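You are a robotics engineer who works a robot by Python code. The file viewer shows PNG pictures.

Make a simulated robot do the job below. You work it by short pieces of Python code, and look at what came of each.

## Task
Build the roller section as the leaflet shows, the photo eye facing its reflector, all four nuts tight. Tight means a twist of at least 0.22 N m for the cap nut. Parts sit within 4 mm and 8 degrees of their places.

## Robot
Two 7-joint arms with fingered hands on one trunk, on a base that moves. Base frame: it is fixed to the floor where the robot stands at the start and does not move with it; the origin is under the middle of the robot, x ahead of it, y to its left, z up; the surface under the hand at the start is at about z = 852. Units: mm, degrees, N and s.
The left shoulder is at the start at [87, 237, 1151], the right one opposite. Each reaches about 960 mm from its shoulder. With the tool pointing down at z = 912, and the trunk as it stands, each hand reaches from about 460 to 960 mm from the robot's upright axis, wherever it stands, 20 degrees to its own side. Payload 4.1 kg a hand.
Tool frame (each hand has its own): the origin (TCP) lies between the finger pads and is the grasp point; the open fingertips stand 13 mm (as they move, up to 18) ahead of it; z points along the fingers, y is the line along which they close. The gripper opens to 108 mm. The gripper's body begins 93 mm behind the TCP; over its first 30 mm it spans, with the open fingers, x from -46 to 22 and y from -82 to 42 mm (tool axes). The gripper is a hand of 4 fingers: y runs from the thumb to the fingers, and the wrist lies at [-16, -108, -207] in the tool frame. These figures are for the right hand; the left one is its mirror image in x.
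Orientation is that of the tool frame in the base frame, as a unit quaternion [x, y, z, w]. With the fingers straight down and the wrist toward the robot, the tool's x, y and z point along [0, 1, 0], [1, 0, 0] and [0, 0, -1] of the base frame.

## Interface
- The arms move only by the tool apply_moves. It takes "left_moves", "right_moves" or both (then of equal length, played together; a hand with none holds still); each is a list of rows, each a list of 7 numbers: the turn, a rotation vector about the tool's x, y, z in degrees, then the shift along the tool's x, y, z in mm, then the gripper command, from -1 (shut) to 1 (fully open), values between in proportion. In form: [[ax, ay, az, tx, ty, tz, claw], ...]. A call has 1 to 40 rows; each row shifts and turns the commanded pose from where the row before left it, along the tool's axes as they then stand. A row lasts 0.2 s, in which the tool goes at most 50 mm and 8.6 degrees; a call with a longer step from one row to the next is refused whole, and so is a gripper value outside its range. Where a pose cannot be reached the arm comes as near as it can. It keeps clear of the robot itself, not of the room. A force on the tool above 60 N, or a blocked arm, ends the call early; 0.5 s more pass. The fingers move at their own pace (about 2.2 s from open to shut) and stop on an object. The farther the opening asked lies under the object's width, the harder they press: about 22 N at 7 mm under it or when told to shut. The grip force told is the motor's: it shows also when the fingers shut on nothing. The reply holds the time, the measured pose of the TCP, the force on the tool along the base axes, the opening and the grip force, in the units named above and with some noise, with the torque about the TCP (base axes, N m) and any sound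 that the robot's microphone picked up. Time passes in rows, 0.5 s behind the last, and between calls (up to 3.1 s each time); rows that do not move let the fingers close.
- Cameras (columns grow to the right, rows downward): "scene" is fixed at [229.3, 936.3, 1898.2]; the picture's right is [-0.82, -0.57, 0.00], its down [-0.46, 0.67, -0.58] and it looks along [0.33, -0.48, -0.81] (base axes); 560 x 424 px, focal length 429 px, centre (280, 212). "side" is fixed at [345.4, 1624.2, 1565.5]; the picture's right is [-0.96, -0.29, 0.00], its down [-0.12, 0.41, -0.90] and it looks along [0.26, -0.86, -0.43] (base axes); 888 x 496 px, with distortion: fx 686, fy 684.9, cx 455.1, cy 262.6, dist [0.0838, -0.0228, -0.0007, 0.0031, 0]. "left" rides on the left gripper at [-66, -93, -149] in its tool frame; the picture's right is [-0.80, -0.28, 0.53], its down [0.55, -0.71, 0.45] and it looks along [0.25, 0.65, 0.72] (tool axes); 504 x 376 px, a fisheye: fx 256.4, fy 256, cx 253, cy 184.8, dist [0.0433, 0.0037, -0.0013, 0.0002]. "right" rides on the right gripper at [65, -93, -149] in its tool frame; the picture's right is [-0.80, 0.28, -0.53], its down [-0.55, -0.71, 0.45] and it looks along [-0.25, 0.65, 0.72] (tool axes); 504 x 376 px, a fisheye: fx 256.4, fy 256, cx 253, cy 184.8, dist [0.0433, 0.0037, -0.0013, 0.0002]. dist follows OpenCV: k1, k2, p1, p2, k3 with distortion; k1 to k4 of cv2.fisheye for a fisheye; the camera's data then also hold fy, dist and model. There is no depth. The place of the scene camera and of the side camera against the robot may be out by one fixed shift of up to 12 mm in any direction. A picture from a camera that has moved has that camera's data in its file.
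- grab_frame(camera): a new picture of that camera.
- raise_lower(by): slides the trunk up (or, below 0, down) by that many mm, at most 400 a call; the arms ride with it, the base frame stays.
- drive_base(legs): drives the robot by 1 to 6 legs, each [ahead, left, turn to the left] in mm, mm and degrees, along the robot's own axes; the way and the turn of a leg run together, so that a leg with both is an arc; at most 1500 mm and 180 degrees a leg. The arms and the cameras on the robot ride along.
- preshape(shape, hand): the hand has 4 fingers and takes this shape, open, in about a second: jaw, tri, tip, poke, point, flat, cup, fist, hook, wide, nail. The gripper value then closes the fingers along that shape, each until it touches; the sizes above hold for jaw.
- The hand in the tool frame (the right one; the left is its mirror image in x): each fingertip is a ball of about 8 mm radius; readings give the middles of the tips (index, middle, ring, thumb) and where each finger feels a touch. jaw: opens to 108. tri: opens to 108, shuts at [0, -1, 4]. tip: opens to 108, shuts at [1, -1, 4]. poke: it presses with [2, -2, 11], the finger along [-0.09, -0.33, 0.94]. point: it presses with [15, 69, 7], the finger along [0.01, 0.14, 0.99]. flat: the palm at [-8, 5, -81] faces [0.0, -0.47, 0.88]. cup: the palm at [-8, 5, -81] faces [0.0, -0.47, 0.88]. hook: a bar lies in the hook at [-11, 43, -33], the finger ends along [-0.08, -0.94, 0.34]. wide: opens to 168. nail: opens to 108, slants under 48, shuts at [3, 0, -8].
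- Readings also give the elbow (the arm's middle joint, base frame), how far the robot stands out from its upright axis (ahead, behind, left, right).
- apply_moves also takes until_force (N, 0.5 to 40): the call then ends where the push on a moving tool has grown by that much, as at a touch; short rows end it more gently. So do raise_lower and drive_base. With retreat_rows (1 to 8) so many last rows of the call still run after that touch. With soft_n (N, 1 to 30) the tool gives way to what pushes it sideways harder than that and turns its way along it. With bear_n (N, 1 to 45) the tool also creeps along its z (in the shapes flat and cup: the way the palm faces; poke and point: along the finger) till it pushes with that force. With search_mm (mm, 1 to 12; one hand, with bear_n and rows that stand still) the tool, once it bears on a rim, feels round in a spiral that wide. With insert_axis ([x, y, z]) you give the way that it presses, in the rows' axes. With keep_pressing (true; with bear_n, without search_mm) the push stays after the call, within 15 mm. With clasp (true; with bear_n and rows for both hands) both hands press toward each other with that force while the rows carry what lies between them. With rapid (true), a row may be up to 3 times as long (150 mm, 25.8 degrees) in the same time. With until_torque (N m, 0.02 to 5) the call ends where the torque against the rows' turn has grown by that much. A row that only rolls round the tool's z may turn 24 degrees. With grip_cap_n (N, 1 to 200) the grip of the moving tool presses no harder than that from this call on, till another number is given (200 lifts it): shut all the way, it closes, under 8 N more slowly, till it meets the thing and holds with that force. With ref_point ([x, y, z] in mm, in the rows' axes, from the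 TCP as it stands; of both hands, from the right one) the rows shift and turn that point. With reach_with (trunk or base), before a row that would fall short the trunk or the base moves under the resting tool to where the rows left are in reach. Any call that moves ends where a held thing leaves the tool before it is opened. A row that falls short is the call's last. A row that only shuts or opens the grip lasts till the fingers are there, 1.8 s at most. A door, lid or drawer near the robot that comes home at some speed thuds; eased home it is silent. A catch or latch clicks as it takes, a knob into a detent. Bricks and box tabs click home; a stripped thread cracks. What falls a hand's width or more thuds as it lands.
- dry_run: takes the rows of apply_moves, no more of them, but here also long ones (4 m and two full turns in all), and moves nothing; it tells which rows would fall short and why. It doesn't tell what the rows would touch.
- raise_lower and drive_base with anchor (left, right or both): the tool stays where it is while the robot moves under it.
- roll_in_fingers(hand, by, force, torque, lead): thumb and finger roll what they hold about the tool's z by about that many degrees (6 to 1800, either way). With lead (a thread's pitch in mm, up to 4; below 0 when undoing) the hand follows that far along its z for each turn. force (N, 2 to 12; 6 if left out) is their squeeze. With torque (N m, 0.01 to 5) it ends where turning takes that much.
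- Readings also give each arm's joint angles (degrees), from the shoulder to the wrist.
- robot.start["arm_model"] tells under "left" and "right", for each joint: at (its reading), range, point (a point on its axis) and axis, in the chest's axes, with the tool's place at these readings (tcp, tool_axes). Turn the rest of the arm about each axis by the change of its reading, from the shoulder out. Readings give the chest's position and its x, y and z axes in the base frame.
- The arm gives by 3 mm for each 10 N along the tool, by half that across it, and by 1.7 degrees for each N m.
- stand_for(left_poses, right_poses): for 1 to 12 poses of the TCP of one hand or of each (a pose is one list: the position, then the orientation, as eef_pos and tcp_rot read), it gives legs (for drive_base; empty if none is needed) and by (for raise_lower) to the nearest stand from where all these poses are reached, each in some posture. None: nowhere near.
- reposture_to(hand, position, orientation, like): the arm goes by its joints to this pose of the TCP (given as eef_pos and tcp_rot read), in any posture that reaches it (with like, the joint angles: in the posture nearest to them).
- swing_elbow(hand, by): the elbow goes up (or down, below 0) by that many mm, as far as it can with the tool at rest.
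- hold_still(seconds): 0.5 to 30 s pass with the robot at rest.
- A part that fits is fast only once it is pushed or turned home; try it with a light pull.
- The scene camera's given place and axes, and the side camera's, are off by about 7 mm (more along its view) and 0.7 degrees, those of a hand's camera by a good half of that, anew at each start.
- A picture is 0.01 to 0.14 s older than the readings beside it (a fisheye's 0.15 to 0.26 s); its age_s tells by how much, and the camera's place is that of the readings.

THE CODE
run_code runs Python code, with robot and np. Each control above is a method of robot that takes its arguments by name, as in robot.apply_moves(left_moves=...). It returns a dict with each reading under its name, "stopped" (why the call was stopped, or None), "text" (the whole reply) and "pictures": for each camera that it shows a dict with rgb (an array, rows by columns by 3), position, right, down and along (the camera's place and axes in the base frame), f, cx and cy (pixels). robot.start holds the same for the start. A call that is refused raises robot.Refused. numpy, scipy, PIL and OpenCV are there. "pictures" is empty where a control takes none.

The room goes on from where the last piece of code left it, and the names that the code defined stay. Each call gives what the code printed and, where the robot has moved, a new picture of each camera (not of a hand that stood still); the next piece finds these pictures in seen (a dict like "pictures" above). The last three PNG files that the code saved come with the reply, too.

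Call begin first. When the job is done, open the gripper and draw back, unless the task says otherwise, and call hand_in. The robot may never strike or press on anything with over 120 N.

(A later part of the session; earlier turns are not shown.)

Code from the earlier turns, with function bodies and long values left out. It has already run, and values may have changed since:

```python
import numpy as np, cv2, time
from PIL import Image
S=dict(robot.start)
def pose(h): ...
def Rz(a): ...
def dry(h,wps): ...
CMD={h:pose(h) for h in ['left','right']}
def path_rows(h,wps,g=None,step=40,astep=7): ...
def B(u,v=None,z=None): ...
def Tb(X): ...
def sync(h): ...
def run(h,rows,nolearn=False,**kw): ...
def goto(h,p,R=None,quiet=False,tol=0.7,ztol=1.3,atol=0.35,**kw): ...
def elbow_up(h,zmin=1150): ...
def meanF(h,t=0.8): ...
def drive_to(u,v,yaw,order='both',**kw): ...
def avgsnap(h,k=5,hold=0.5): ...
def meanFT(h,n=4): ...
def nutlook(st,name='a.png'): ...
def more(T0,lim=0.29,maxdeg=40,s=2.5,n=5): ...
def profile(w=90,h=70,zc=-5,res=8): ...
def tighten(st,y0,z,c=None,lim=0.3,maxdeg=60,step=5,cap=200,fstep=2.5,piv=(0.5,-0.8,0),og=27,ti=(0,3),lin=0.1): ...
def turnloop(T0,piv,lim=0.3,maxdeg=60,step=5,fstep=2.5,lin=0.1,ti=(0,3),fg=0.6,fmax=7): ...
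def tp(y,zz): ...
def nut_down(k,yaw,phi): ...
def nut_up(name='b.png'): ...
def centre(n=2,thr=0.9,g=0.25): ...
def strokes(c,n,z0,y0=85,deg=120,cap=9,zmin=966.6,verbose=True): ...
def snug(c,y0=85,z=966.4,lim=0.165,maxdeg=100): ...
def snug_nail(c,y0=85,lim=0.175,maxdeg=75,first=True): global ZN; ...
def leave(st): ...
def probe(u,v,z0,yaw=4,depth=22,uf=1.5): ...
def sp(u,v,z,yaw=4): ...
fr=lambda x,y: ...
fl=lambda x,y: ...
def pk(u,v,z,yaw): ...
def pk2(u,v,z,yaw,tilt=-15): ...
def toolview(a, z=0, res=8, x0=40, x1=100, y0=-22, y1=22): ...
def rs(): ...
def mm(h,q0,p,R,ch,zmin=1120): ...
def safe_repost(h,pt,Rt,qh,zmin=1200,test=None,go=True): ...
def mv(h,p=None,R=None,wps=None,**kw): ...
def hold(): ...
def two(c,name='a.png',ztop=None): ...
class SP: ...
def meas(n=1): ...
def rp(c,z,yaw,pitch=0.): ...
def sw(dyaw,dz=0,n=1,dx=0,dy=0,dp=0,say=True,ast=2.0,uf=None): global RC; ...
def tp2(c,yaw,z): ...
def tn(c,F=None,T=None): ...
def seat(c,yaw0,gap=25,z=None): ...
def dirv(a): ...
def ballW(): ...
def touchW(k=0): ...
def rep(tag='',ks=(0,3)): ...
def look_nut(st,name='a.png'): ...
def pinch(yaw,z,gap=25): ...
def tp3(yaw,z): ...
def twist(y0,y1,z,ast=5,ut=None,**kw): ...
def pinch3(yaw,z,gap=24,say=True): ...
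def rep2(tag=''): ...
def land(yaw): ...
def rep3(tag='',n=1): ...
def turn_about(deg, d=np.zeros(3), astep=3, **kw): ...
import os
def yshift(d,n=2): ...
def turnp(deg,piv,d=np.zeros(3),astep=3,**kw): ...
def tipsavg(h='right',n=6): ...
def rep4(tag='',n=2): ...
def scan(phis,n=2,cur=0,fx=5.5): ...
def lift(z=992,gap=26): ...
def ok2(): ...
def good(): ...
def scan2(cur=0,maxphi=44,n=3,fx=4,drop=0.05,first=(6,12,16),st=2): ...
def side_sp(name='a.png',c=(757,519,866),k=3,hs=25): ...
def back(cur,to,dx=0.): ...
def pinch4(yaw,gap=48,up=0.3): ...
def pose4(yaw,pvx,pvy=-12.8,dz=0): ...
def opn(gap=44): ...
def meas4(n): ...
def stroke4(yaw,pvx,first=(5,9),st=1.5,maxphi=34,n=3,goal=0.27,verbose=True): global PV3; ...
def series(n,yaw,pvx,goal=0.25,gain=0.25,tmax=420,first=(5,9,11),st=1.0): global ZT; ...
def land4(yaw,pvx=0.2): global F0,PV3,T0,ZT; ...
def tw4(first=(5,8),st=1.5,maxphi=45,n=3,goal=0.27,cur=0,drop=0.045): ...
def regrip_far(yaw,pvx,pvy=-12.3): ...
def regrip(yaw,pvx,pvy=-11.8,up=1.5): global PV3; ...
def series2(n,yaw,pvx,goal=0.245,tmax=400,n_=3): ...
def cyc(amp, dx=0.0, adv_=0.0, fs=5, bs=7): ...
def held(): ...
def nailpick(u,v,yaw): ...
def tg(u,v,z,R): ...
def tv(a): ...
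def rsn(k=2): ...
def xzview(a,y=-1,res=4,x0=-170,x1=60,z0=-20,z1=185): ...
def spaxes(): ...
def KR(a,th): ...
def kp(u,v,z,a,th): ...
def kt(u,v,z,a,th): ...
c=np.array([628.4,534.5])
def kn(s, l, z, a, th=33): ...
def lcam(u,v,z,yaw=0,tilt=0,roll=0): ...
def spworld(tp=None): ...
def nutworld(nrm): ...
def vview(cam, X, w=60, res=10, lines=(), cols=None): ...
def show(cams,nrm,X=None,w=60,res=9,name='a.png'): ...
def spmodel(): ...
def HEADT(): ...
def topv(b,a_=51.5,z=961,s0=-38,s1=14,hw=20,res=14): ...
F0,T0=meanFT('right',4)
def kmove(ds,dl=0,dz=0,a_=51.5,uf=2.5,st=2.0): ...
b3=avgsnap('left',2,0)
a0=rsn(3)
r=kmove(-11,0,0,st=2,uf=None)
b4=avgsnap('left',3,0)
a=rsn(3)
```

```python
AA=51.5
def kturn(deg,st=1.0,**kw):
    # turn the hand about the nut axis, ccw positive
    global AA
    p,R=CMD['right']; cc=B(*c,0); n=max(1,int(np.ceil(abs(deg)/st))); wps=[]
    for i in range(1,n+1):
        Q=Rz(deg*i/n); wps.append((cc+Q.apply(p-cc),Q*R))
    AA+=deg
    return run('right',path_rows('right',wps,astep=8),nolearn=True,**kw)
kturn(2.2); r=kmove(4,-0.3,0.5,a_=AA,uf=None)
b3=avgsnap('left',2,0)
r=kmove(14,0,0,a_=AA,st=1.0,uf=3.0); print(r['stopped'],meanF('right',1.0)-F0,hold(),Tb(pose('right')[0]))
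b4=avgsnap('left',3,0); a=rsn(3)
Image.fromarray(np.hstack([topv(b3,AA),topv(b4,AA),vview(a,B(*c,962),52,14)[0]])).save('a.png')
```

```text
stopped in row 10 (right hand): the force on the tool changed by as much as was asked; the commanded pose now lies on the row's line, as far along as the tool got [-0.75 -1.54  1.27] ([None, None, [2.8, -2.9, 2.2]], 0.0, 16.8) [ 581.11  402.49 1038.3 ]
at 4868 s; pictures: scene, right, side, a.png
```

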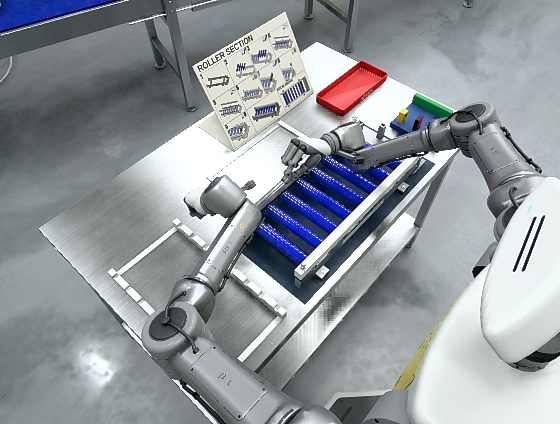

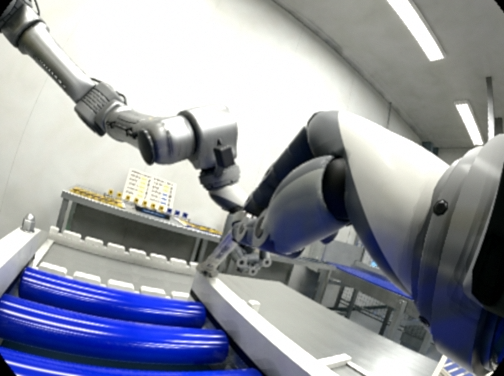

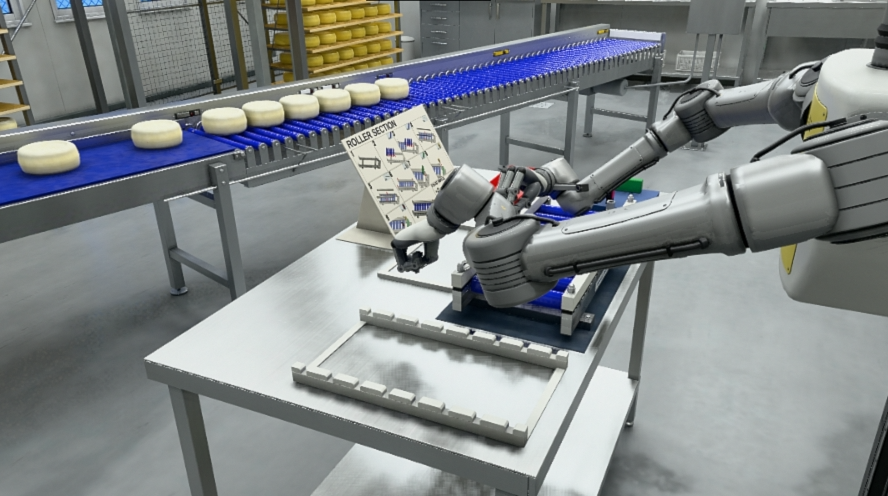

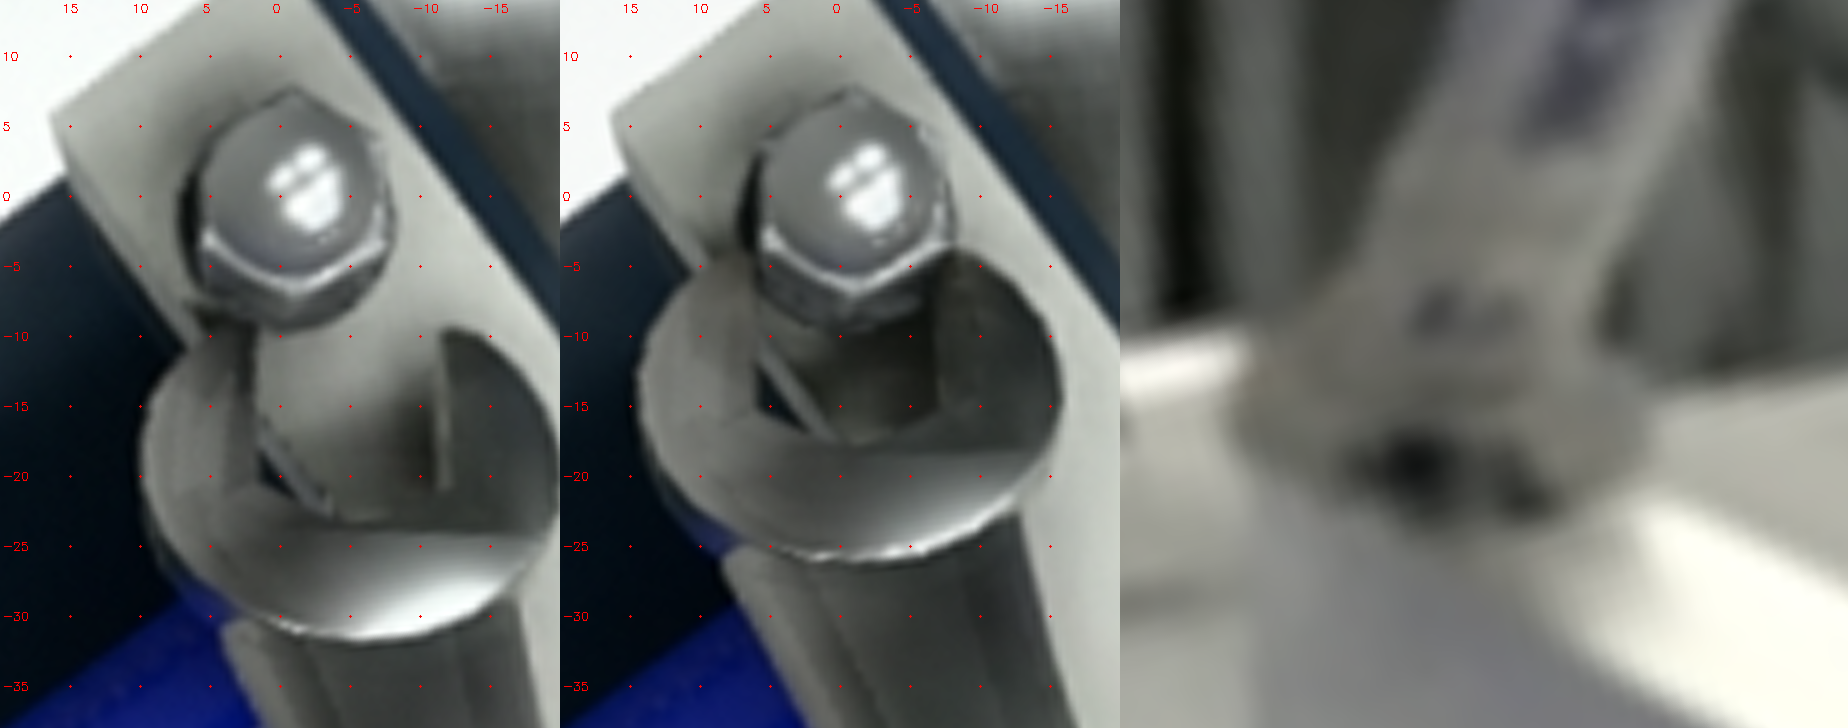

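```python
def kstat(tag=''):
    F=meanF('right',0.5)-F0; an=np.radians(AA); Ft=Tb(F); 
    print(tag,'Fs %.1f Fl %.1f Fz %.1f'%(Ft[0]*np.cos(an)+Ft[1]*np.sin(an),-Ft[0]*np.sin(an)+Ft[1]*np.cos(an),Ft[2]),hold(),S['right_fingertips'][0],S['right_fingertips'][3]); return Ft
kmove(-2,0,0,a_=AA,uf=None,st=1); kmove(0,0,2.5,a_=AA,uf=None,st=1); kstat('up')
b3=avgsnap('left',2,0); a0=rsn(2)
r=kmove(5,0,0,a_=AA,st=0.7,uf=3.0); kstat(str(r['stopped'])[:20])
for d in (2,-4,2):
    kturn(d); kstat(f'wiggle {d}')
b4=avgsnap('left',3,0); a=rsn(3)
Image.fromarray(np.hstack([topv(b3,AA,res=10),vview(a0,B(*c,962),52,10)[0],topv(b4,AA,res=10),vview(a,B(*c,962),52,10)[0]])).save('a.png')
```

```text
up Fs -0.0 Fl 0.5 Fz 0.3 ([None, None, [2.5, -3.1, 2.6]], 0.0, 17.3) [2.7, 3.0, 4.4] [1.7, -7.2, 3.1]
None Fs 0.4 Fl -0.1 Fz 0.2 ([None, None, [1.7, -2.9, 2.4]], 0.0, 16.7) [2.7, 3.0, 4.4] [1.7, -7.2, 3.1]
wiggle 2 Fs -0.3 Fl 0.4 Fz 0.3 ([None, None, [1.8, -3.0, 1.6]], 0.0, 17.2) [2.7, 3.0, 4.4] [1.7, -7.2, 3.1]
wiggle -4 Fs -0.3 Fl -0.2 Fz 0.5 ([None, None, [2.4, -2.7, 1.7]], 0.0, 16.6) [2.7, 3.0, 4.4] [1.7, -7.2, 3.1]
wiggle 2 Fs 0.1 Fl 0.3 Fz -0.1 ([None, None, [1.3, -3.1, 2.6]], 0.0, 17.1) [2.7, 3.0, 4.4] [1.7, -7.2, 3.1]
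at 4879 s; pictures: scene, right, side, a.png
```

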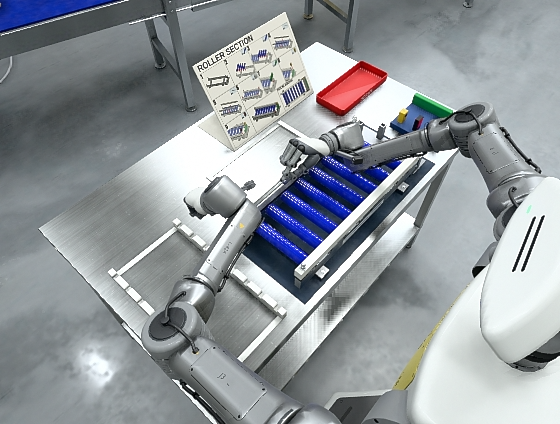

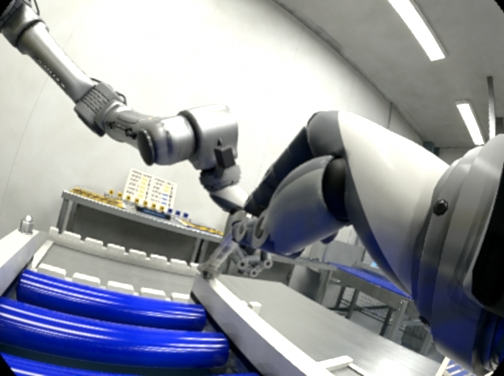

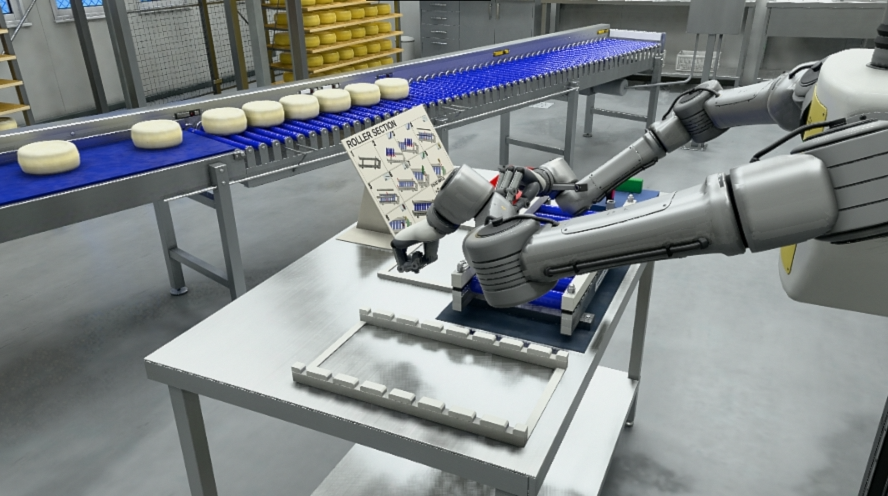

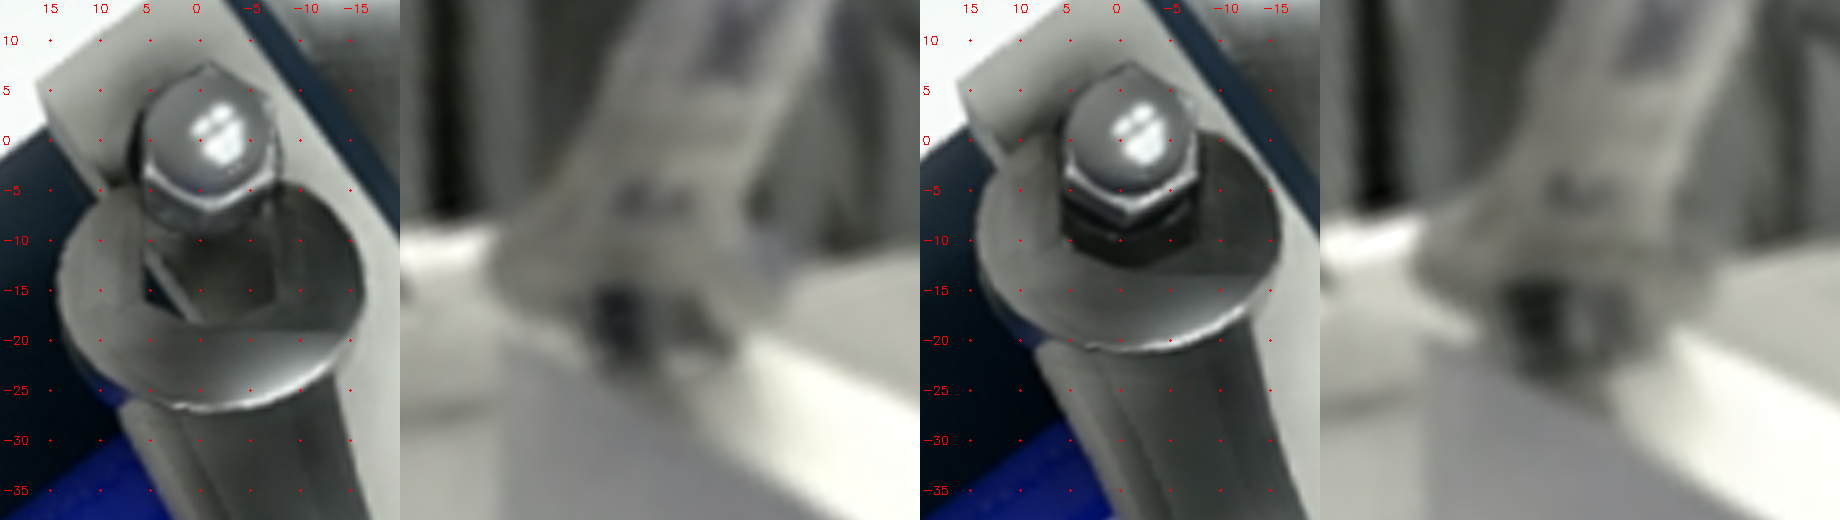

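```python
r=kmove(6.5,0,0,a_=AA,st=0.7,uf=2.5); kstat(str(r['stopped'])[:20])
b4=avgsnap('left',3,0); a=rsn(3)
Image.fromarray(np.hstack([topv(b4,AA),vview(a,B(*c,962),52,14)[0],cv2.resize(np.asarray(a['rgb'])[195:275,205:285],(728,728),interpolation=cv2.INTER_CUBIC)])).save('a.png')
```

```text
None Fs 0.1 Fl 0.5 Fz -0.2 ([None, None, [1.4, -3.4, 2.0]], 0.0, 16.9) [2.7, 3.0, 4.4] [1.7, -7.2, 3.1]
at 4882 s; pictures: scene, right, side
```

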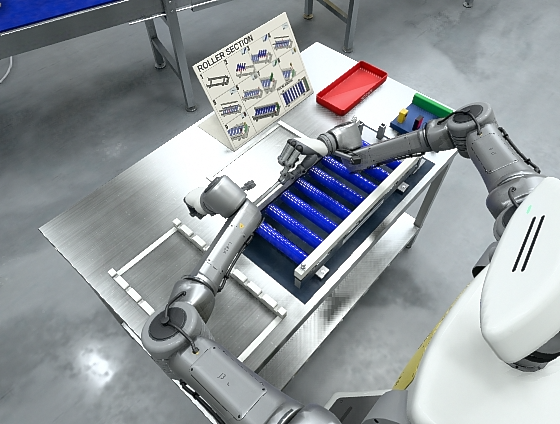

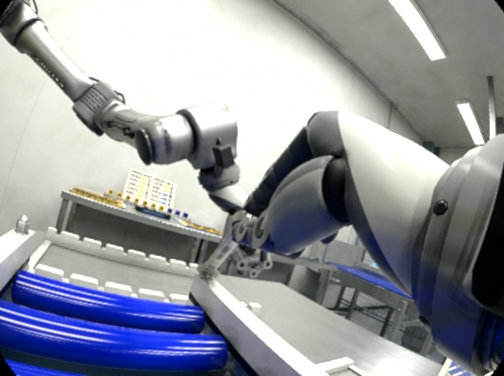

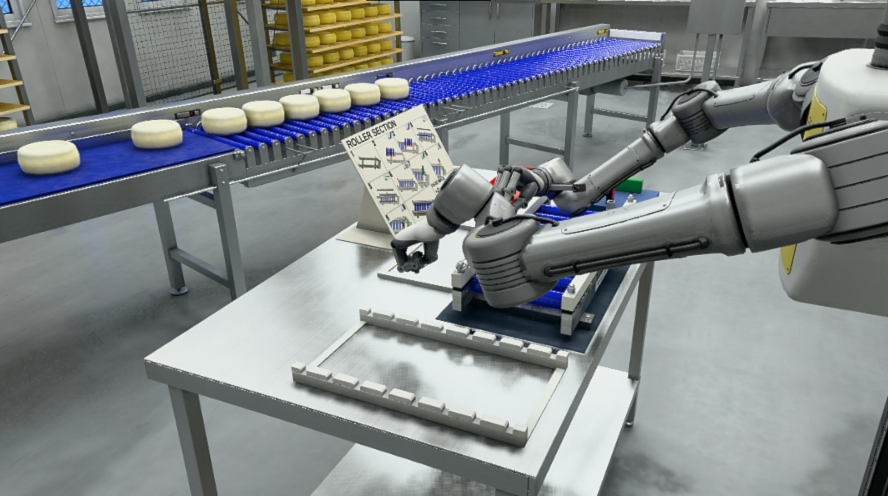

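```python
Image.fromarray(np.hstack([topv(b4,AA),vview(a,B(*c,962),52,14)[0],cv2.resize(np.asarray(a['rgb'])[195:275,205:285],(728,728),interpolation=cv2.INTER_CUBIC)])).save('b.png'); print(os.getcwd())
```

```text
/workdir/runs/start0
at 4882 s; pictures: none, as the robot has not moved
```

View /workdir/runs/start0/b.png

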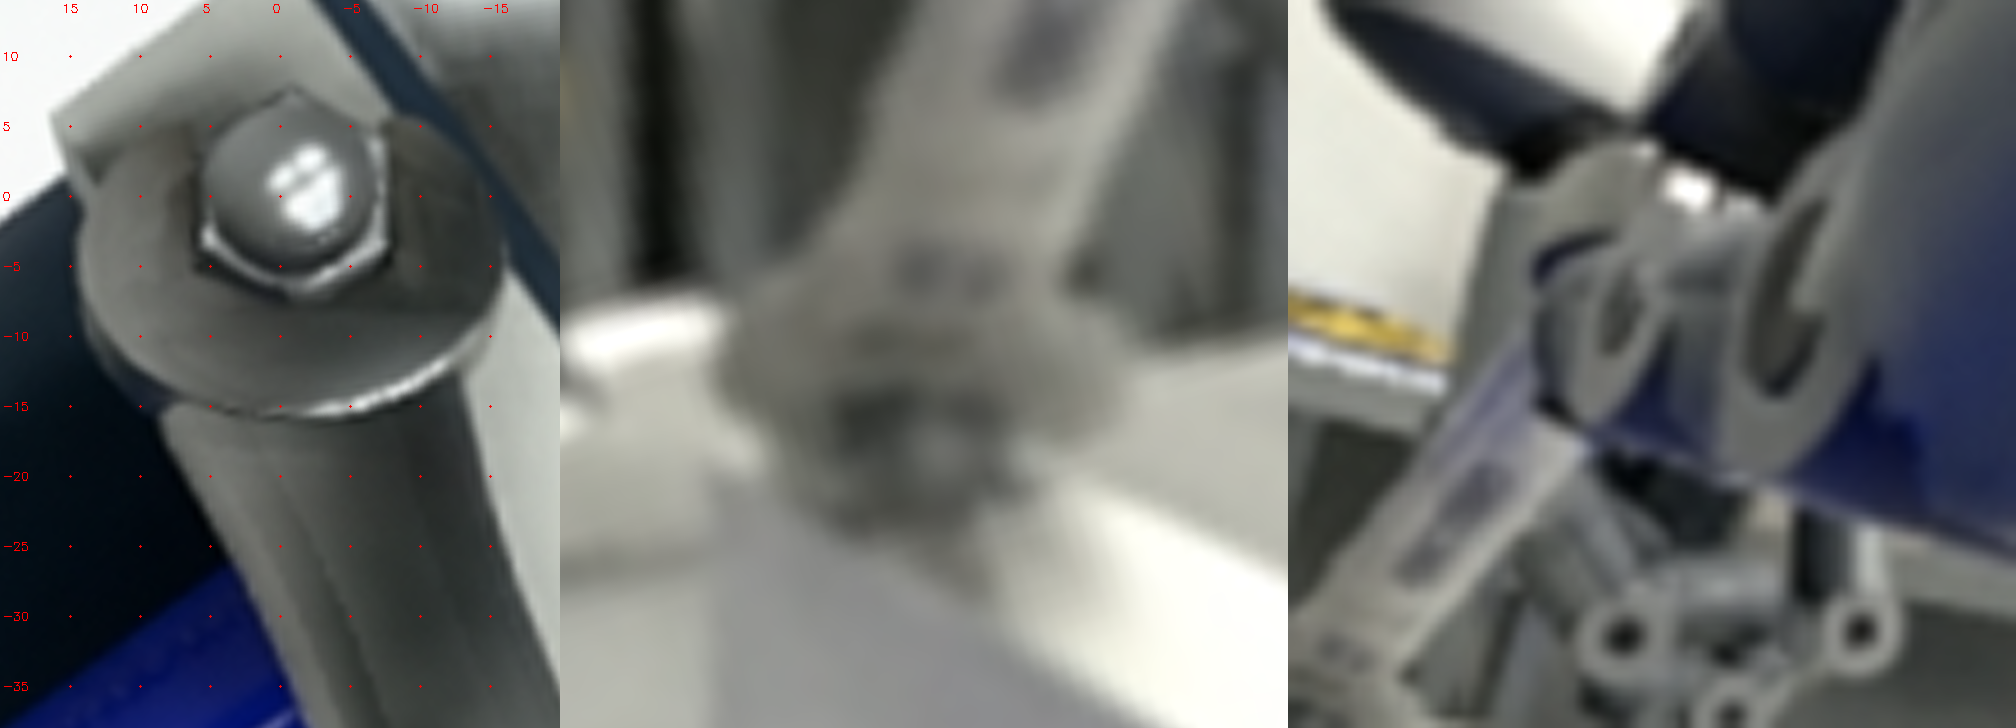

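```python
r=kmove(1.5,0,0,a_=AA,st=0.5,uf=2.0); kstat(str(r['stopped'])[:20])
def kT(n=3):
    F,T=meanFT('right',n); F=F-F0; T=T-T0; an=np.radians(AA); Ft=Tb(F)
    return tn(c,F,T),np.array([Ft[0]*np.cos(an)+Ft[1]*np.sin(an),-Ft[0]*np.sin(an)+Ft[1]*np.cos(an),Ft[2]])
ims=[]
for k in range(5):
    r=kturn(-3); tq,Fk=kT(3); print(round(AA,1),'T %.3f'%tq,Fk.round(1),hold(),S['right_fingertips'][0],S['right_fingertips'][3],r['stopped'] or '')
    if k in (1,4): ims.append(topv(avgsnap('left',2,0),53.7,s0=-25,res=12))
    if tq>0.30 or np.linalg.norm(Fk)>7 or r['stopped']: break
ims.append(topv(avgsnap('left',2,0),53.7,s0=-25,res=12))
Image.fromarray(np.hstack(ims)).save('a.png')
```

```text
None Fs -0.3 Fl -0.3 Fz -0.3 ([None, None, [2.0, -2.8, 2.4]], 0.0, 16.7) [2.7, 3.0, 4.4] [1.7, -7.2, 3.1]
50.7 T 0.157 [-0.8 -1.4  0.5] ([[2.1, 2.6, -2.2], None, [2.7, -2.9, 2.3]], 0.0, 16.8) [2.4, 3.6, 4.7] [1.7, -7.2, 3.1] 
47.7 T 0.390 [-0.6 -3.1  0.3] ([[2.5, 3.0, -3.1], None, [1.4, -3.1, 2.6]], 0.0, 16.4) [2.4, 3.6, 4.7] [1.7, -7.2, 3.1]
at 4888 s; pictures: scene, right, side, a.png
```

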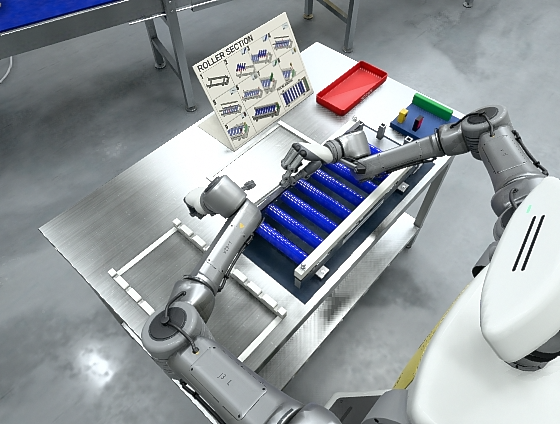

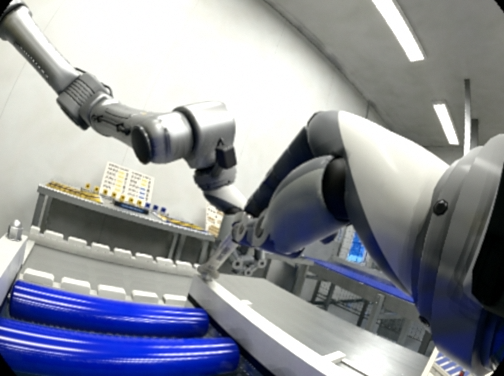

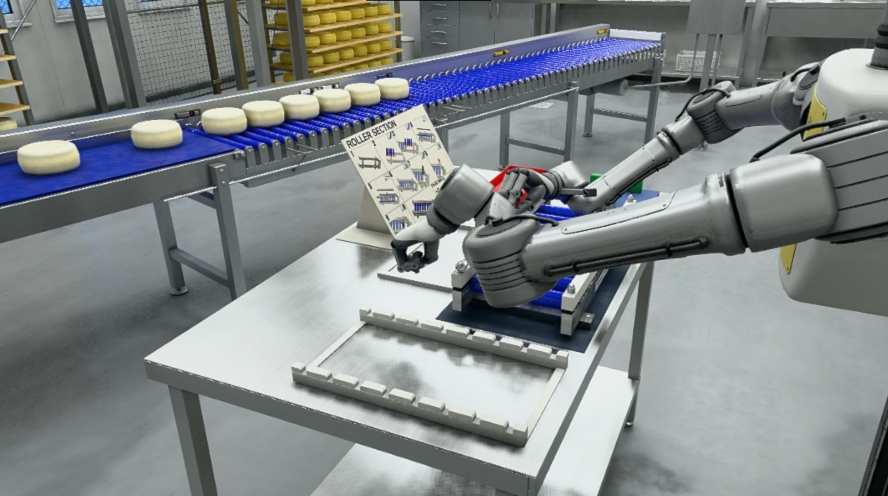

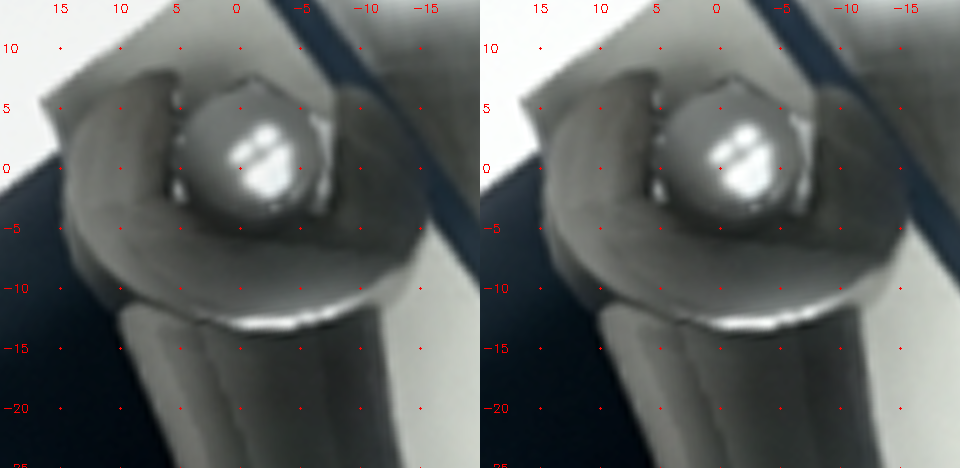

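```python
import inspect
print(AA, c, F0, T0)
print(kT(8))
```

```text
47.7 [628.4 534.5] [ 0.    0.01 -0.86] [-0.05  0.02  0.  ]
(np.float64(0.3508621193922191), array([-0.23, -2.84,  0.29]))
at 4893 s; pictures: scene, side
```

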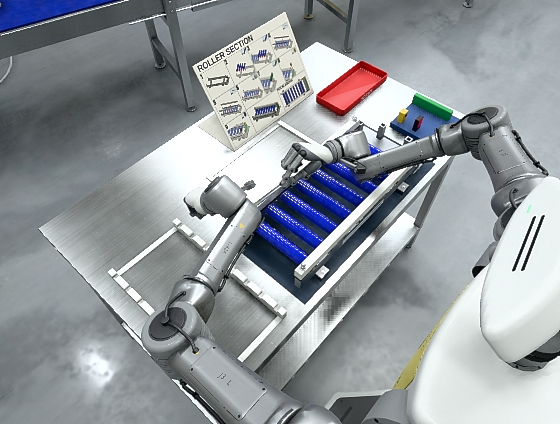

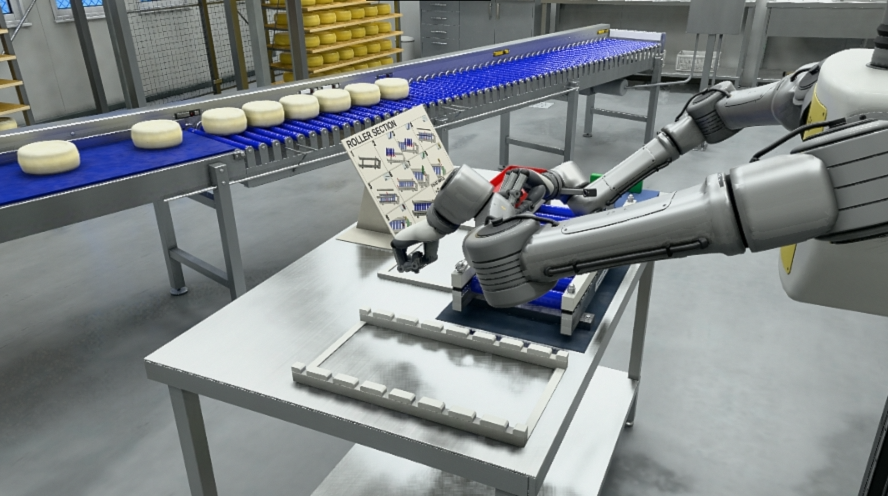

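```python
b=avgsnap('left')
im1=topv(b,AA)
im2=vview(rsn(),B(*c,962),52,14)[0]
print(im1.shape,im2.shape)
from PIL import Image
h=max(im1.shape[0],im2.shape[0])
def padh(i,h): return np.pad(i,((0,h-i.shape[0]),(0,0),(0,0)))
Image.fromarray(np.hstack([padh(im1,h),padh(im2,h)]).astype(np.uint8)).save('a.png')
print(kT(4))
```

```text
(728, 560, 3) (728, 728, 3)
(np.float64(0.33411110150384365), array([-0.19, -2.58,  0.38]))
at 4895 s; pictures: scene, side, a.png
```

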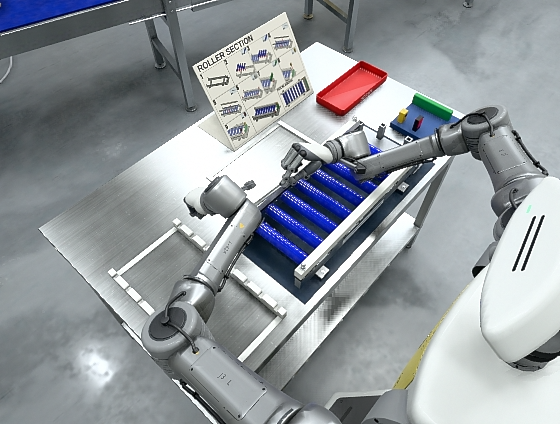

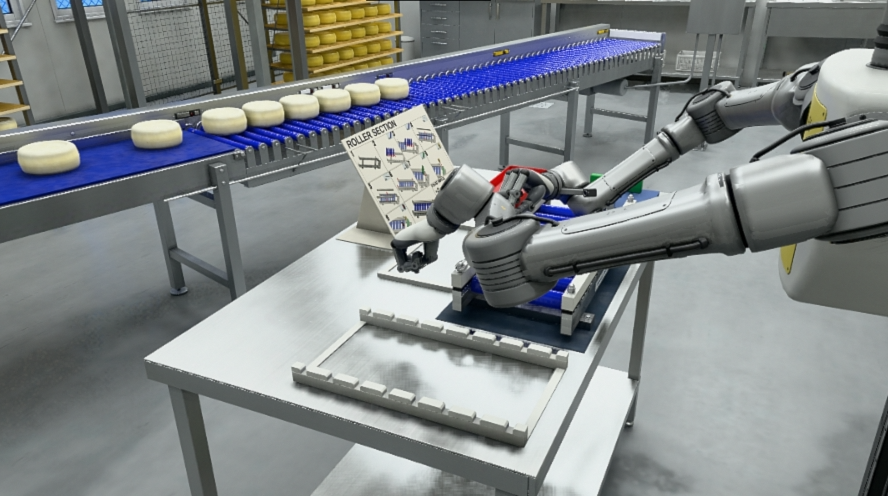

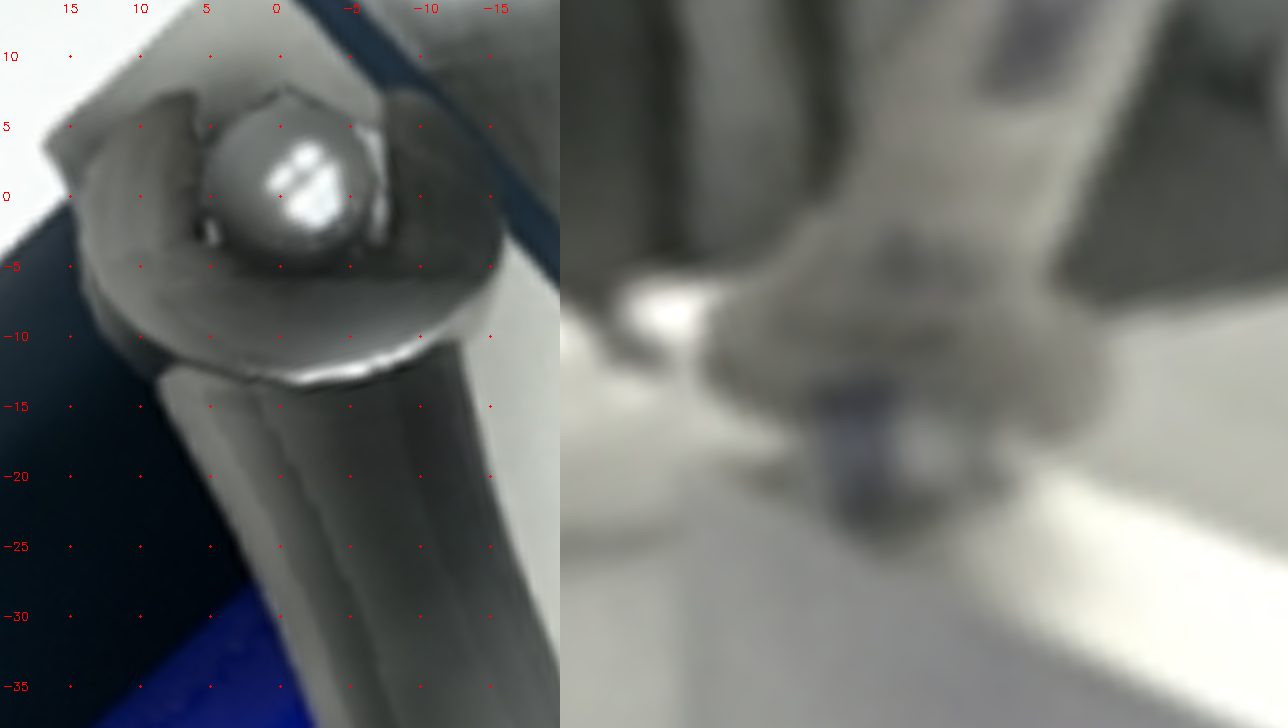

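```python
for d in (2,1.5):
    r=kturn(d); print(AA, kT(4))
```

```text
49.7 (np.float64(0.028402405777798945), array([-0.26, -0.32,  0.1 ]))
51.2 (np.float64(0.031241295537835223), array([-1.25, -0.38,  0.98]))
at 4901 s; pictures: scene, right, side
```

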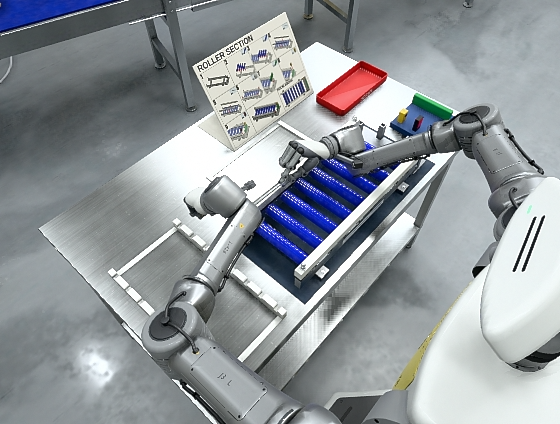

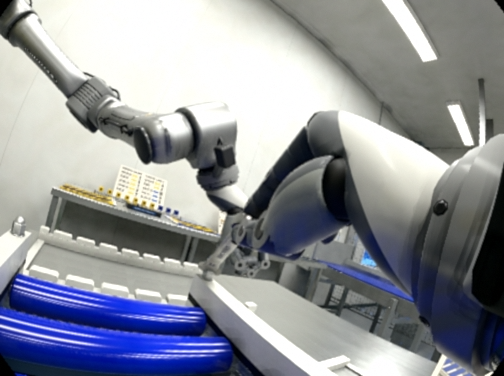

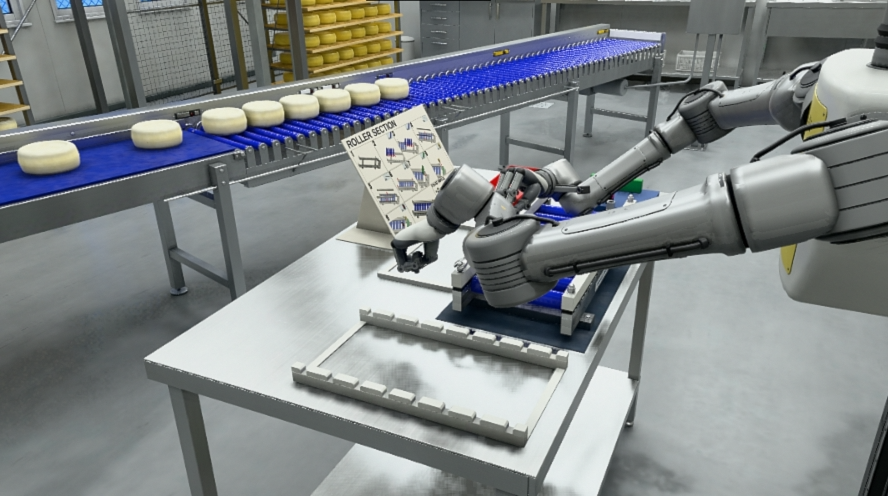

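```python
r=kmove(-8,0,0,a_=AA,uf=None); print(kT(2))
r=kmove(-14,0,2,a_=AA,uf=None); print(kT(4), hold())
b=avgsnap('left')
Image.fromarray(topv(b,AA).astype(np.uint8)).save('a.png')
print(Tb(pose('right')[0]), Tb(CMD['right'][0]), S['right_joint_angles'] if 'right_joint_angles' in S else [k for k in S])
```

```text
(np.float64(0.005153865325531259), array([ 0.29, -0.04,  0.27]))
(np.float64(0.014747103423029383), array([ 0.15, -0.11, -0.04])) ([[1.3, 1.7, 1.4], None, [1.3, -5.2, 1.5]], 0.0, 17.4)
[ 568.15  395.39 1041.5 ] [ 568.5   396.21 1042.9 ] ['stopped', 'text', 'time', 'left_eef_pos', 'left_tcp_rot', 'left_wrist_force', 'left_ft_torque', 'left_finger_gap', 'left_grip_force', 'left_shape', 'left_fingertips', 'left_joint angles', 'left_elbow', 'right_eef_pos', 'right_tcp_rot', 'right_wrist_force', 'right_ft_torque', 'right_finger_gap', 'right_grip_force', 'right_shape', 'right_fingertips', 'right_joint angles', 'right_elbow', 'trunk travel left (down, up)', 'robot x, y, heading', 'stands out', 'chest position', 'chest axes', 'pictures', 'arm_model', "right joints allow a turn about the tool's z of", 'taken', 'left_mean force', 'right_mean force', "left joints allow a turn about the tool's z of", 'left_touch', 'stopped in row 14 (left hand)', 'stopped in row 15 (left hand)', 'stopped in row 13 (left hand)', 'stopped in row 6 (left hand)', 'stopped in row 3 (left hand)', 'stopped in row 11 (left hand)', 'stopped in row 9 (left hand)', 'stopped in row 19 (left hand)', 'cut short', 'left hand out of reach, approached as far as the arm can', 'stopped in row 25 (left hand)', 'stopped in row 16 (left hand)', 'stopped in row 26 (left hand)', 'right_touch', 'stopped in row 25 (right hand)', 'stopped in row 23 (right hand)', 'stopped in row 6 (right hand)', 'fingers rolled',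 'strokes', 'stopped in row 5 (right hand)', 'stopped in row 17 (right hand)', 'stopped in row 21 (right hand)', 'stopped in row 26 (right hand)', 'stopped in row 7 (right hand)', 'stopped in row 18 (right hand)', 'stopped in row 20 (right hand)', 'stopped in row 19 (right hand)', 'stopped in row 27 (right hand)', 'stopped in row 16 (right hand)', 'stopped in row 14 (right hand)', 'right hand out of reach, approached as far as the arm can', 'stopped in row 32 (right hand)', 'stopped in row 36 (right hand)', 'stopped in row 29 (right hand)', 'stopped in row 11 (right hand)', 'stopped in row 15 (right hand)', 'stopped in row 4 (right hand)', 'stopped in row 13 (right hand)', 'stopped in row 8 (right hand)', 'stopped in row 1 (right hand)', 'stopped in row 12 (right hand)', 'stopped in row 3 (right hand)', 'stopped in row 2 (right hand)', 'stopped in row 9 (right hand)', 'stopped in row 10 (right hand)']
at 4908 s; pictures: scene, right, side, a.png
```

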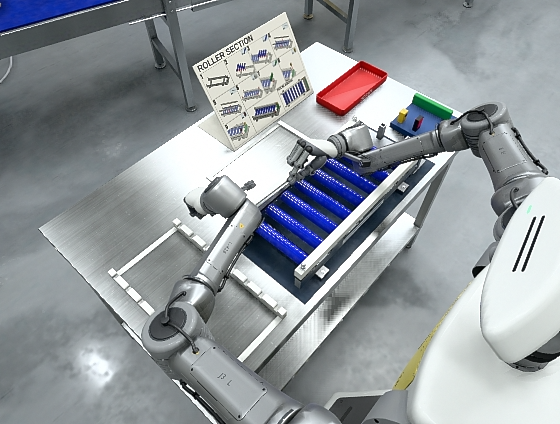

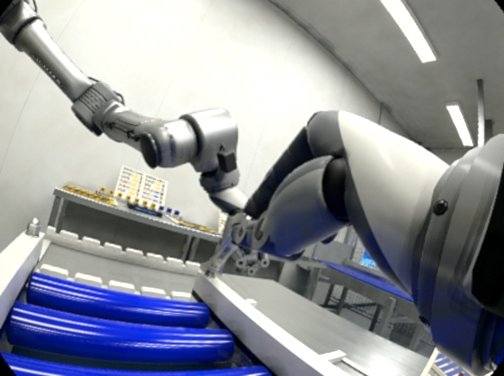

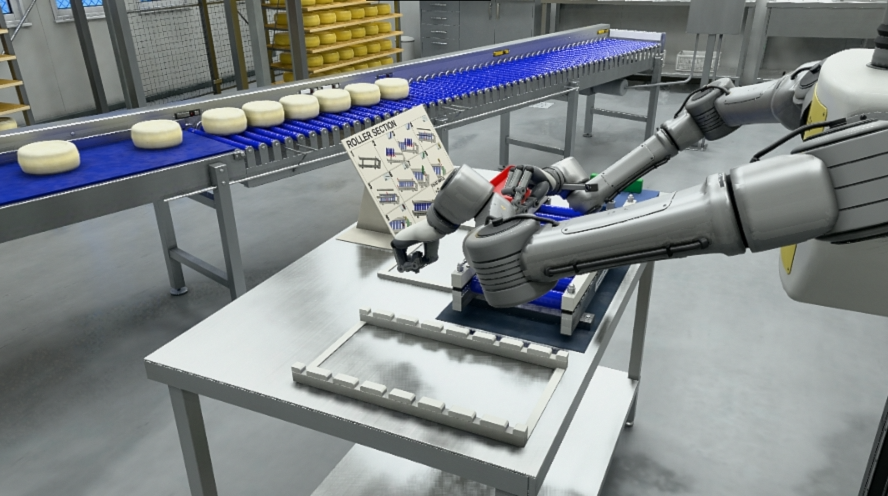

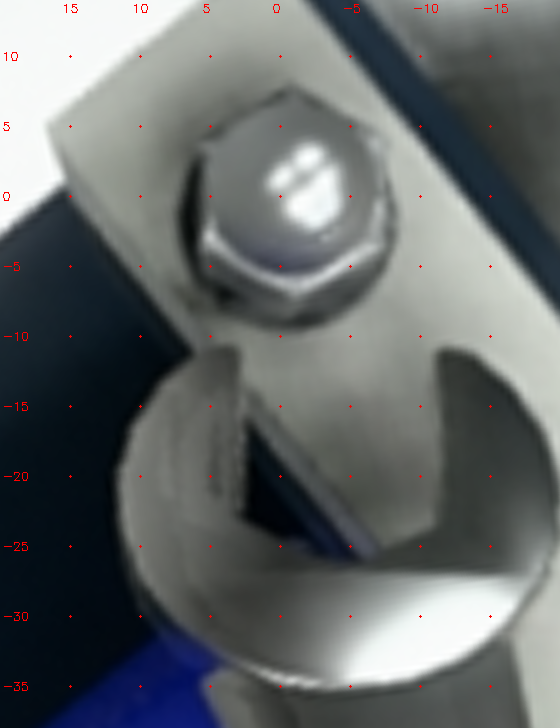

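```python
FL_DONE=(AA,0.31)
r=kmove(-3,0,45,a_=AA,uf=None,st=6)
print(hold(), S['right_joint angles'], Tb(S['right_elbow']), S['left_joint angles'])
```

```text
([[2.3, 1.7, 0.5], None, [0.7, -5.3, 1.5]], 0.0, 17.2) [46.8, 71.1, -78.9, 88.5, 27.1, 57.2, 56.8] [ 218.72   74.28 1241.7 ] [66.6, 16.3, -74.7, 73.8, 32.1, -70.6, 78.9]
at 4910 s; pictures: scene, right, side
```

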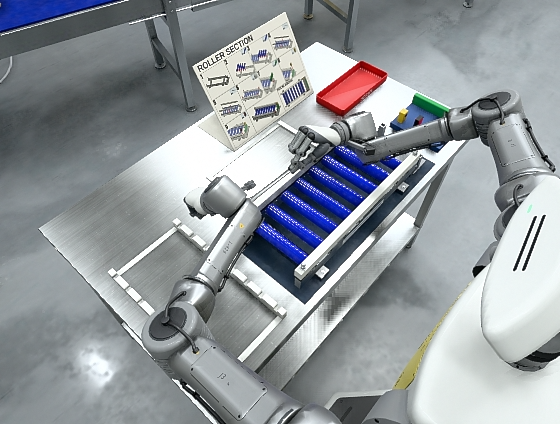

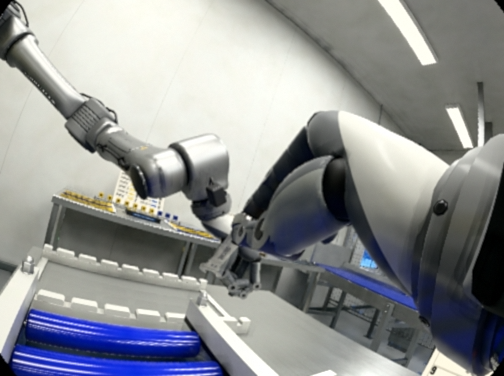

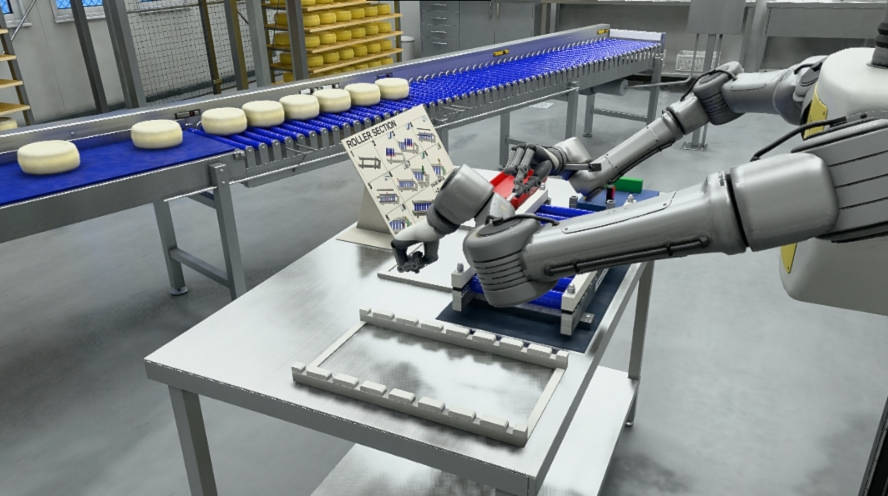

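```python
mv('left',*lcam(603,530,1150))
drive_to(-270,640,0)
print(hold(), Tb(pose('right')[0]), Tb(pose('left')[0]))
c=np.array([402.3,534.6])
for a in (60,50,40):
    print(a, dry('right',[kn(-25,0,1005,a),kn(0,0,960,a)])[:200])
print(dry('left',[lcam(c[0]-25,c[1]-14,1090)])[:200])
```

```text
left t=4911.1 pos=[ 768.6  499.1 1002.1] eul=[ 0.09 -0.08 -7.7 ] F=[-0.3, -0.2, -0.3] T=[-0.04, 0.02, 0.0] gap=0.1 gf=0.2 elb=[ 518.  843. 1201.] stop=None 
base [-272.98  642.72] 0.1 None 
([[2.3, 2.0, 1.0], None, [0.8, -4.2, 2.0]], 0.0, 17.6) [ 347.75  390.21 1084.5 ] [476.77 593.53 999.  ]
60 every row is in reach
right fingertips at the last pose, as now bent (base frame): [[426.0, 358.0, 1044.0], [429.0, 296.0, 1069.0], [445.0, 284.0, 1067.0], [424.0, 353.0, 1034.0]]
50 every row is in reach
right fingertips at the last pose, as now bent (base frame): [[407.0, 367.0, 1044.0], [398.0, 306.0, 1069.0], [412.0, 291.0, 1067.0], [403.0, 363.0, 1034.0]]
40 every row is in reach
right fingertips at the last pose, as now bent (base frame): [[389.0, 380.0, 1044.0], [370.0, 321.0, 1069.0], [380.0, 304.0, 1067.0], [384.0, 376.0, 1034.0]]
every row is in reach
left fingertips at the last pose, as now bent (base frame): [[552.0, 510.0, 963.0], [539.0, 530.0, 1005.0], [537.0, 547.0, 1011.0], [568.0, 506.0, 981.0]]
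at 4913 s; pictures: scene, right, left, side
```

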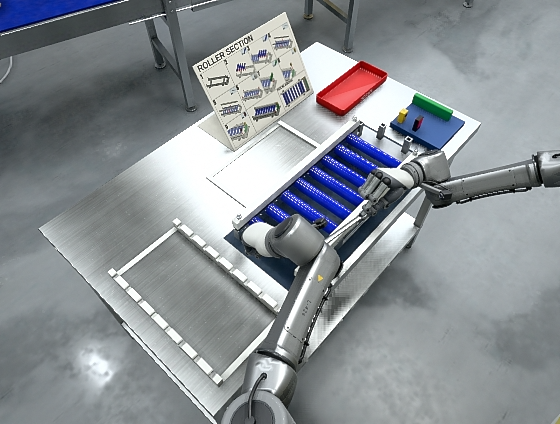

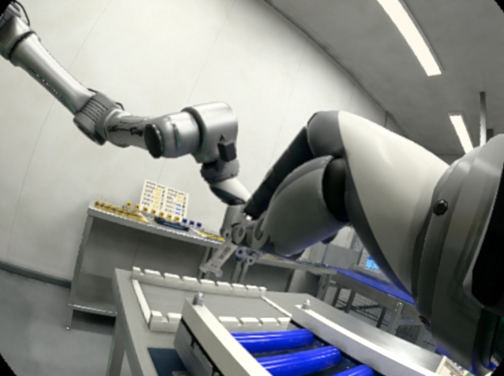

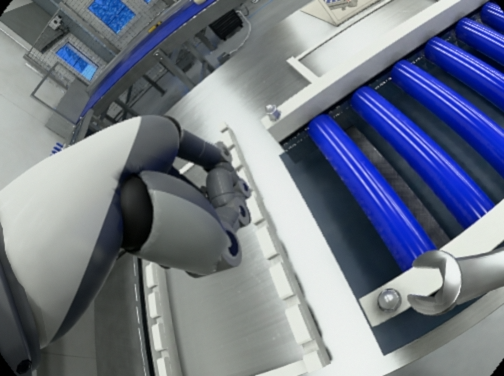

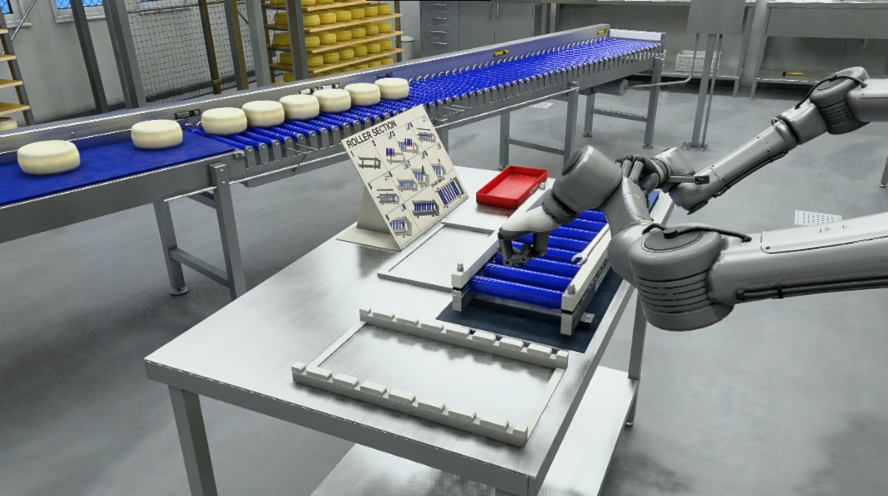

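```python
mv('left',*lcam(c[0]-25,c[1]-14,1090))
AA=60
mv('right',*kn(-25,0,1005,AA)); elbow_up('right',1130); sync('right')
r=goto('right',*kn(-24,3,968,AA))
F0,T0=meanFT('right',4); print(F0,T0)
def look(s0=-38,s1=14):
    global b
    b=avgsnap('left')
    im1=topv(b,AA,s0=s0,s1=s1); im2=vview(rsn(),B(*c,962),52,14)[0]
    h=max(im1.shape[0],im2.shape[0])
    Image.fromarray(np.hstack([padh(im1,h),padh(im2,h)]).astype(np.uint8)).save('a.png')
look()
```

```text
left t=4914.4 pos=[544.6 519.3 944.3] eul=[ 0.16  0.01 -7.7 ] F=[-0.5, -0.3, -0.4] T=[-0.02, -0.01, -0.01] gap=0.1 gf=0.0 elb=[ 286.  858. 1168.] stop=None 
right t=4915.3 pos=[ 412.   334.4 1087.8] eul=[ 27.67 -56.47  52.08] F=[0.1, -0.4, -1.4] T=[-0.02, 0.0, 0.0] gap=0.0 gf=16.3 elb=[  56.   99. 1238.] stop=None 
goto right True T [ 361.4   388.53 1050.3 ] err [ 0.64 -0.17 -0.69] [0.29 0.02 0.05] elb [  60.  107. 1213.] gap 0.0 tries 1
[-0.03 -0.08 -0.71] [-0.04  0.02  0.01]
at 4919 s; pictures: scene, right, left, side, a.png
```

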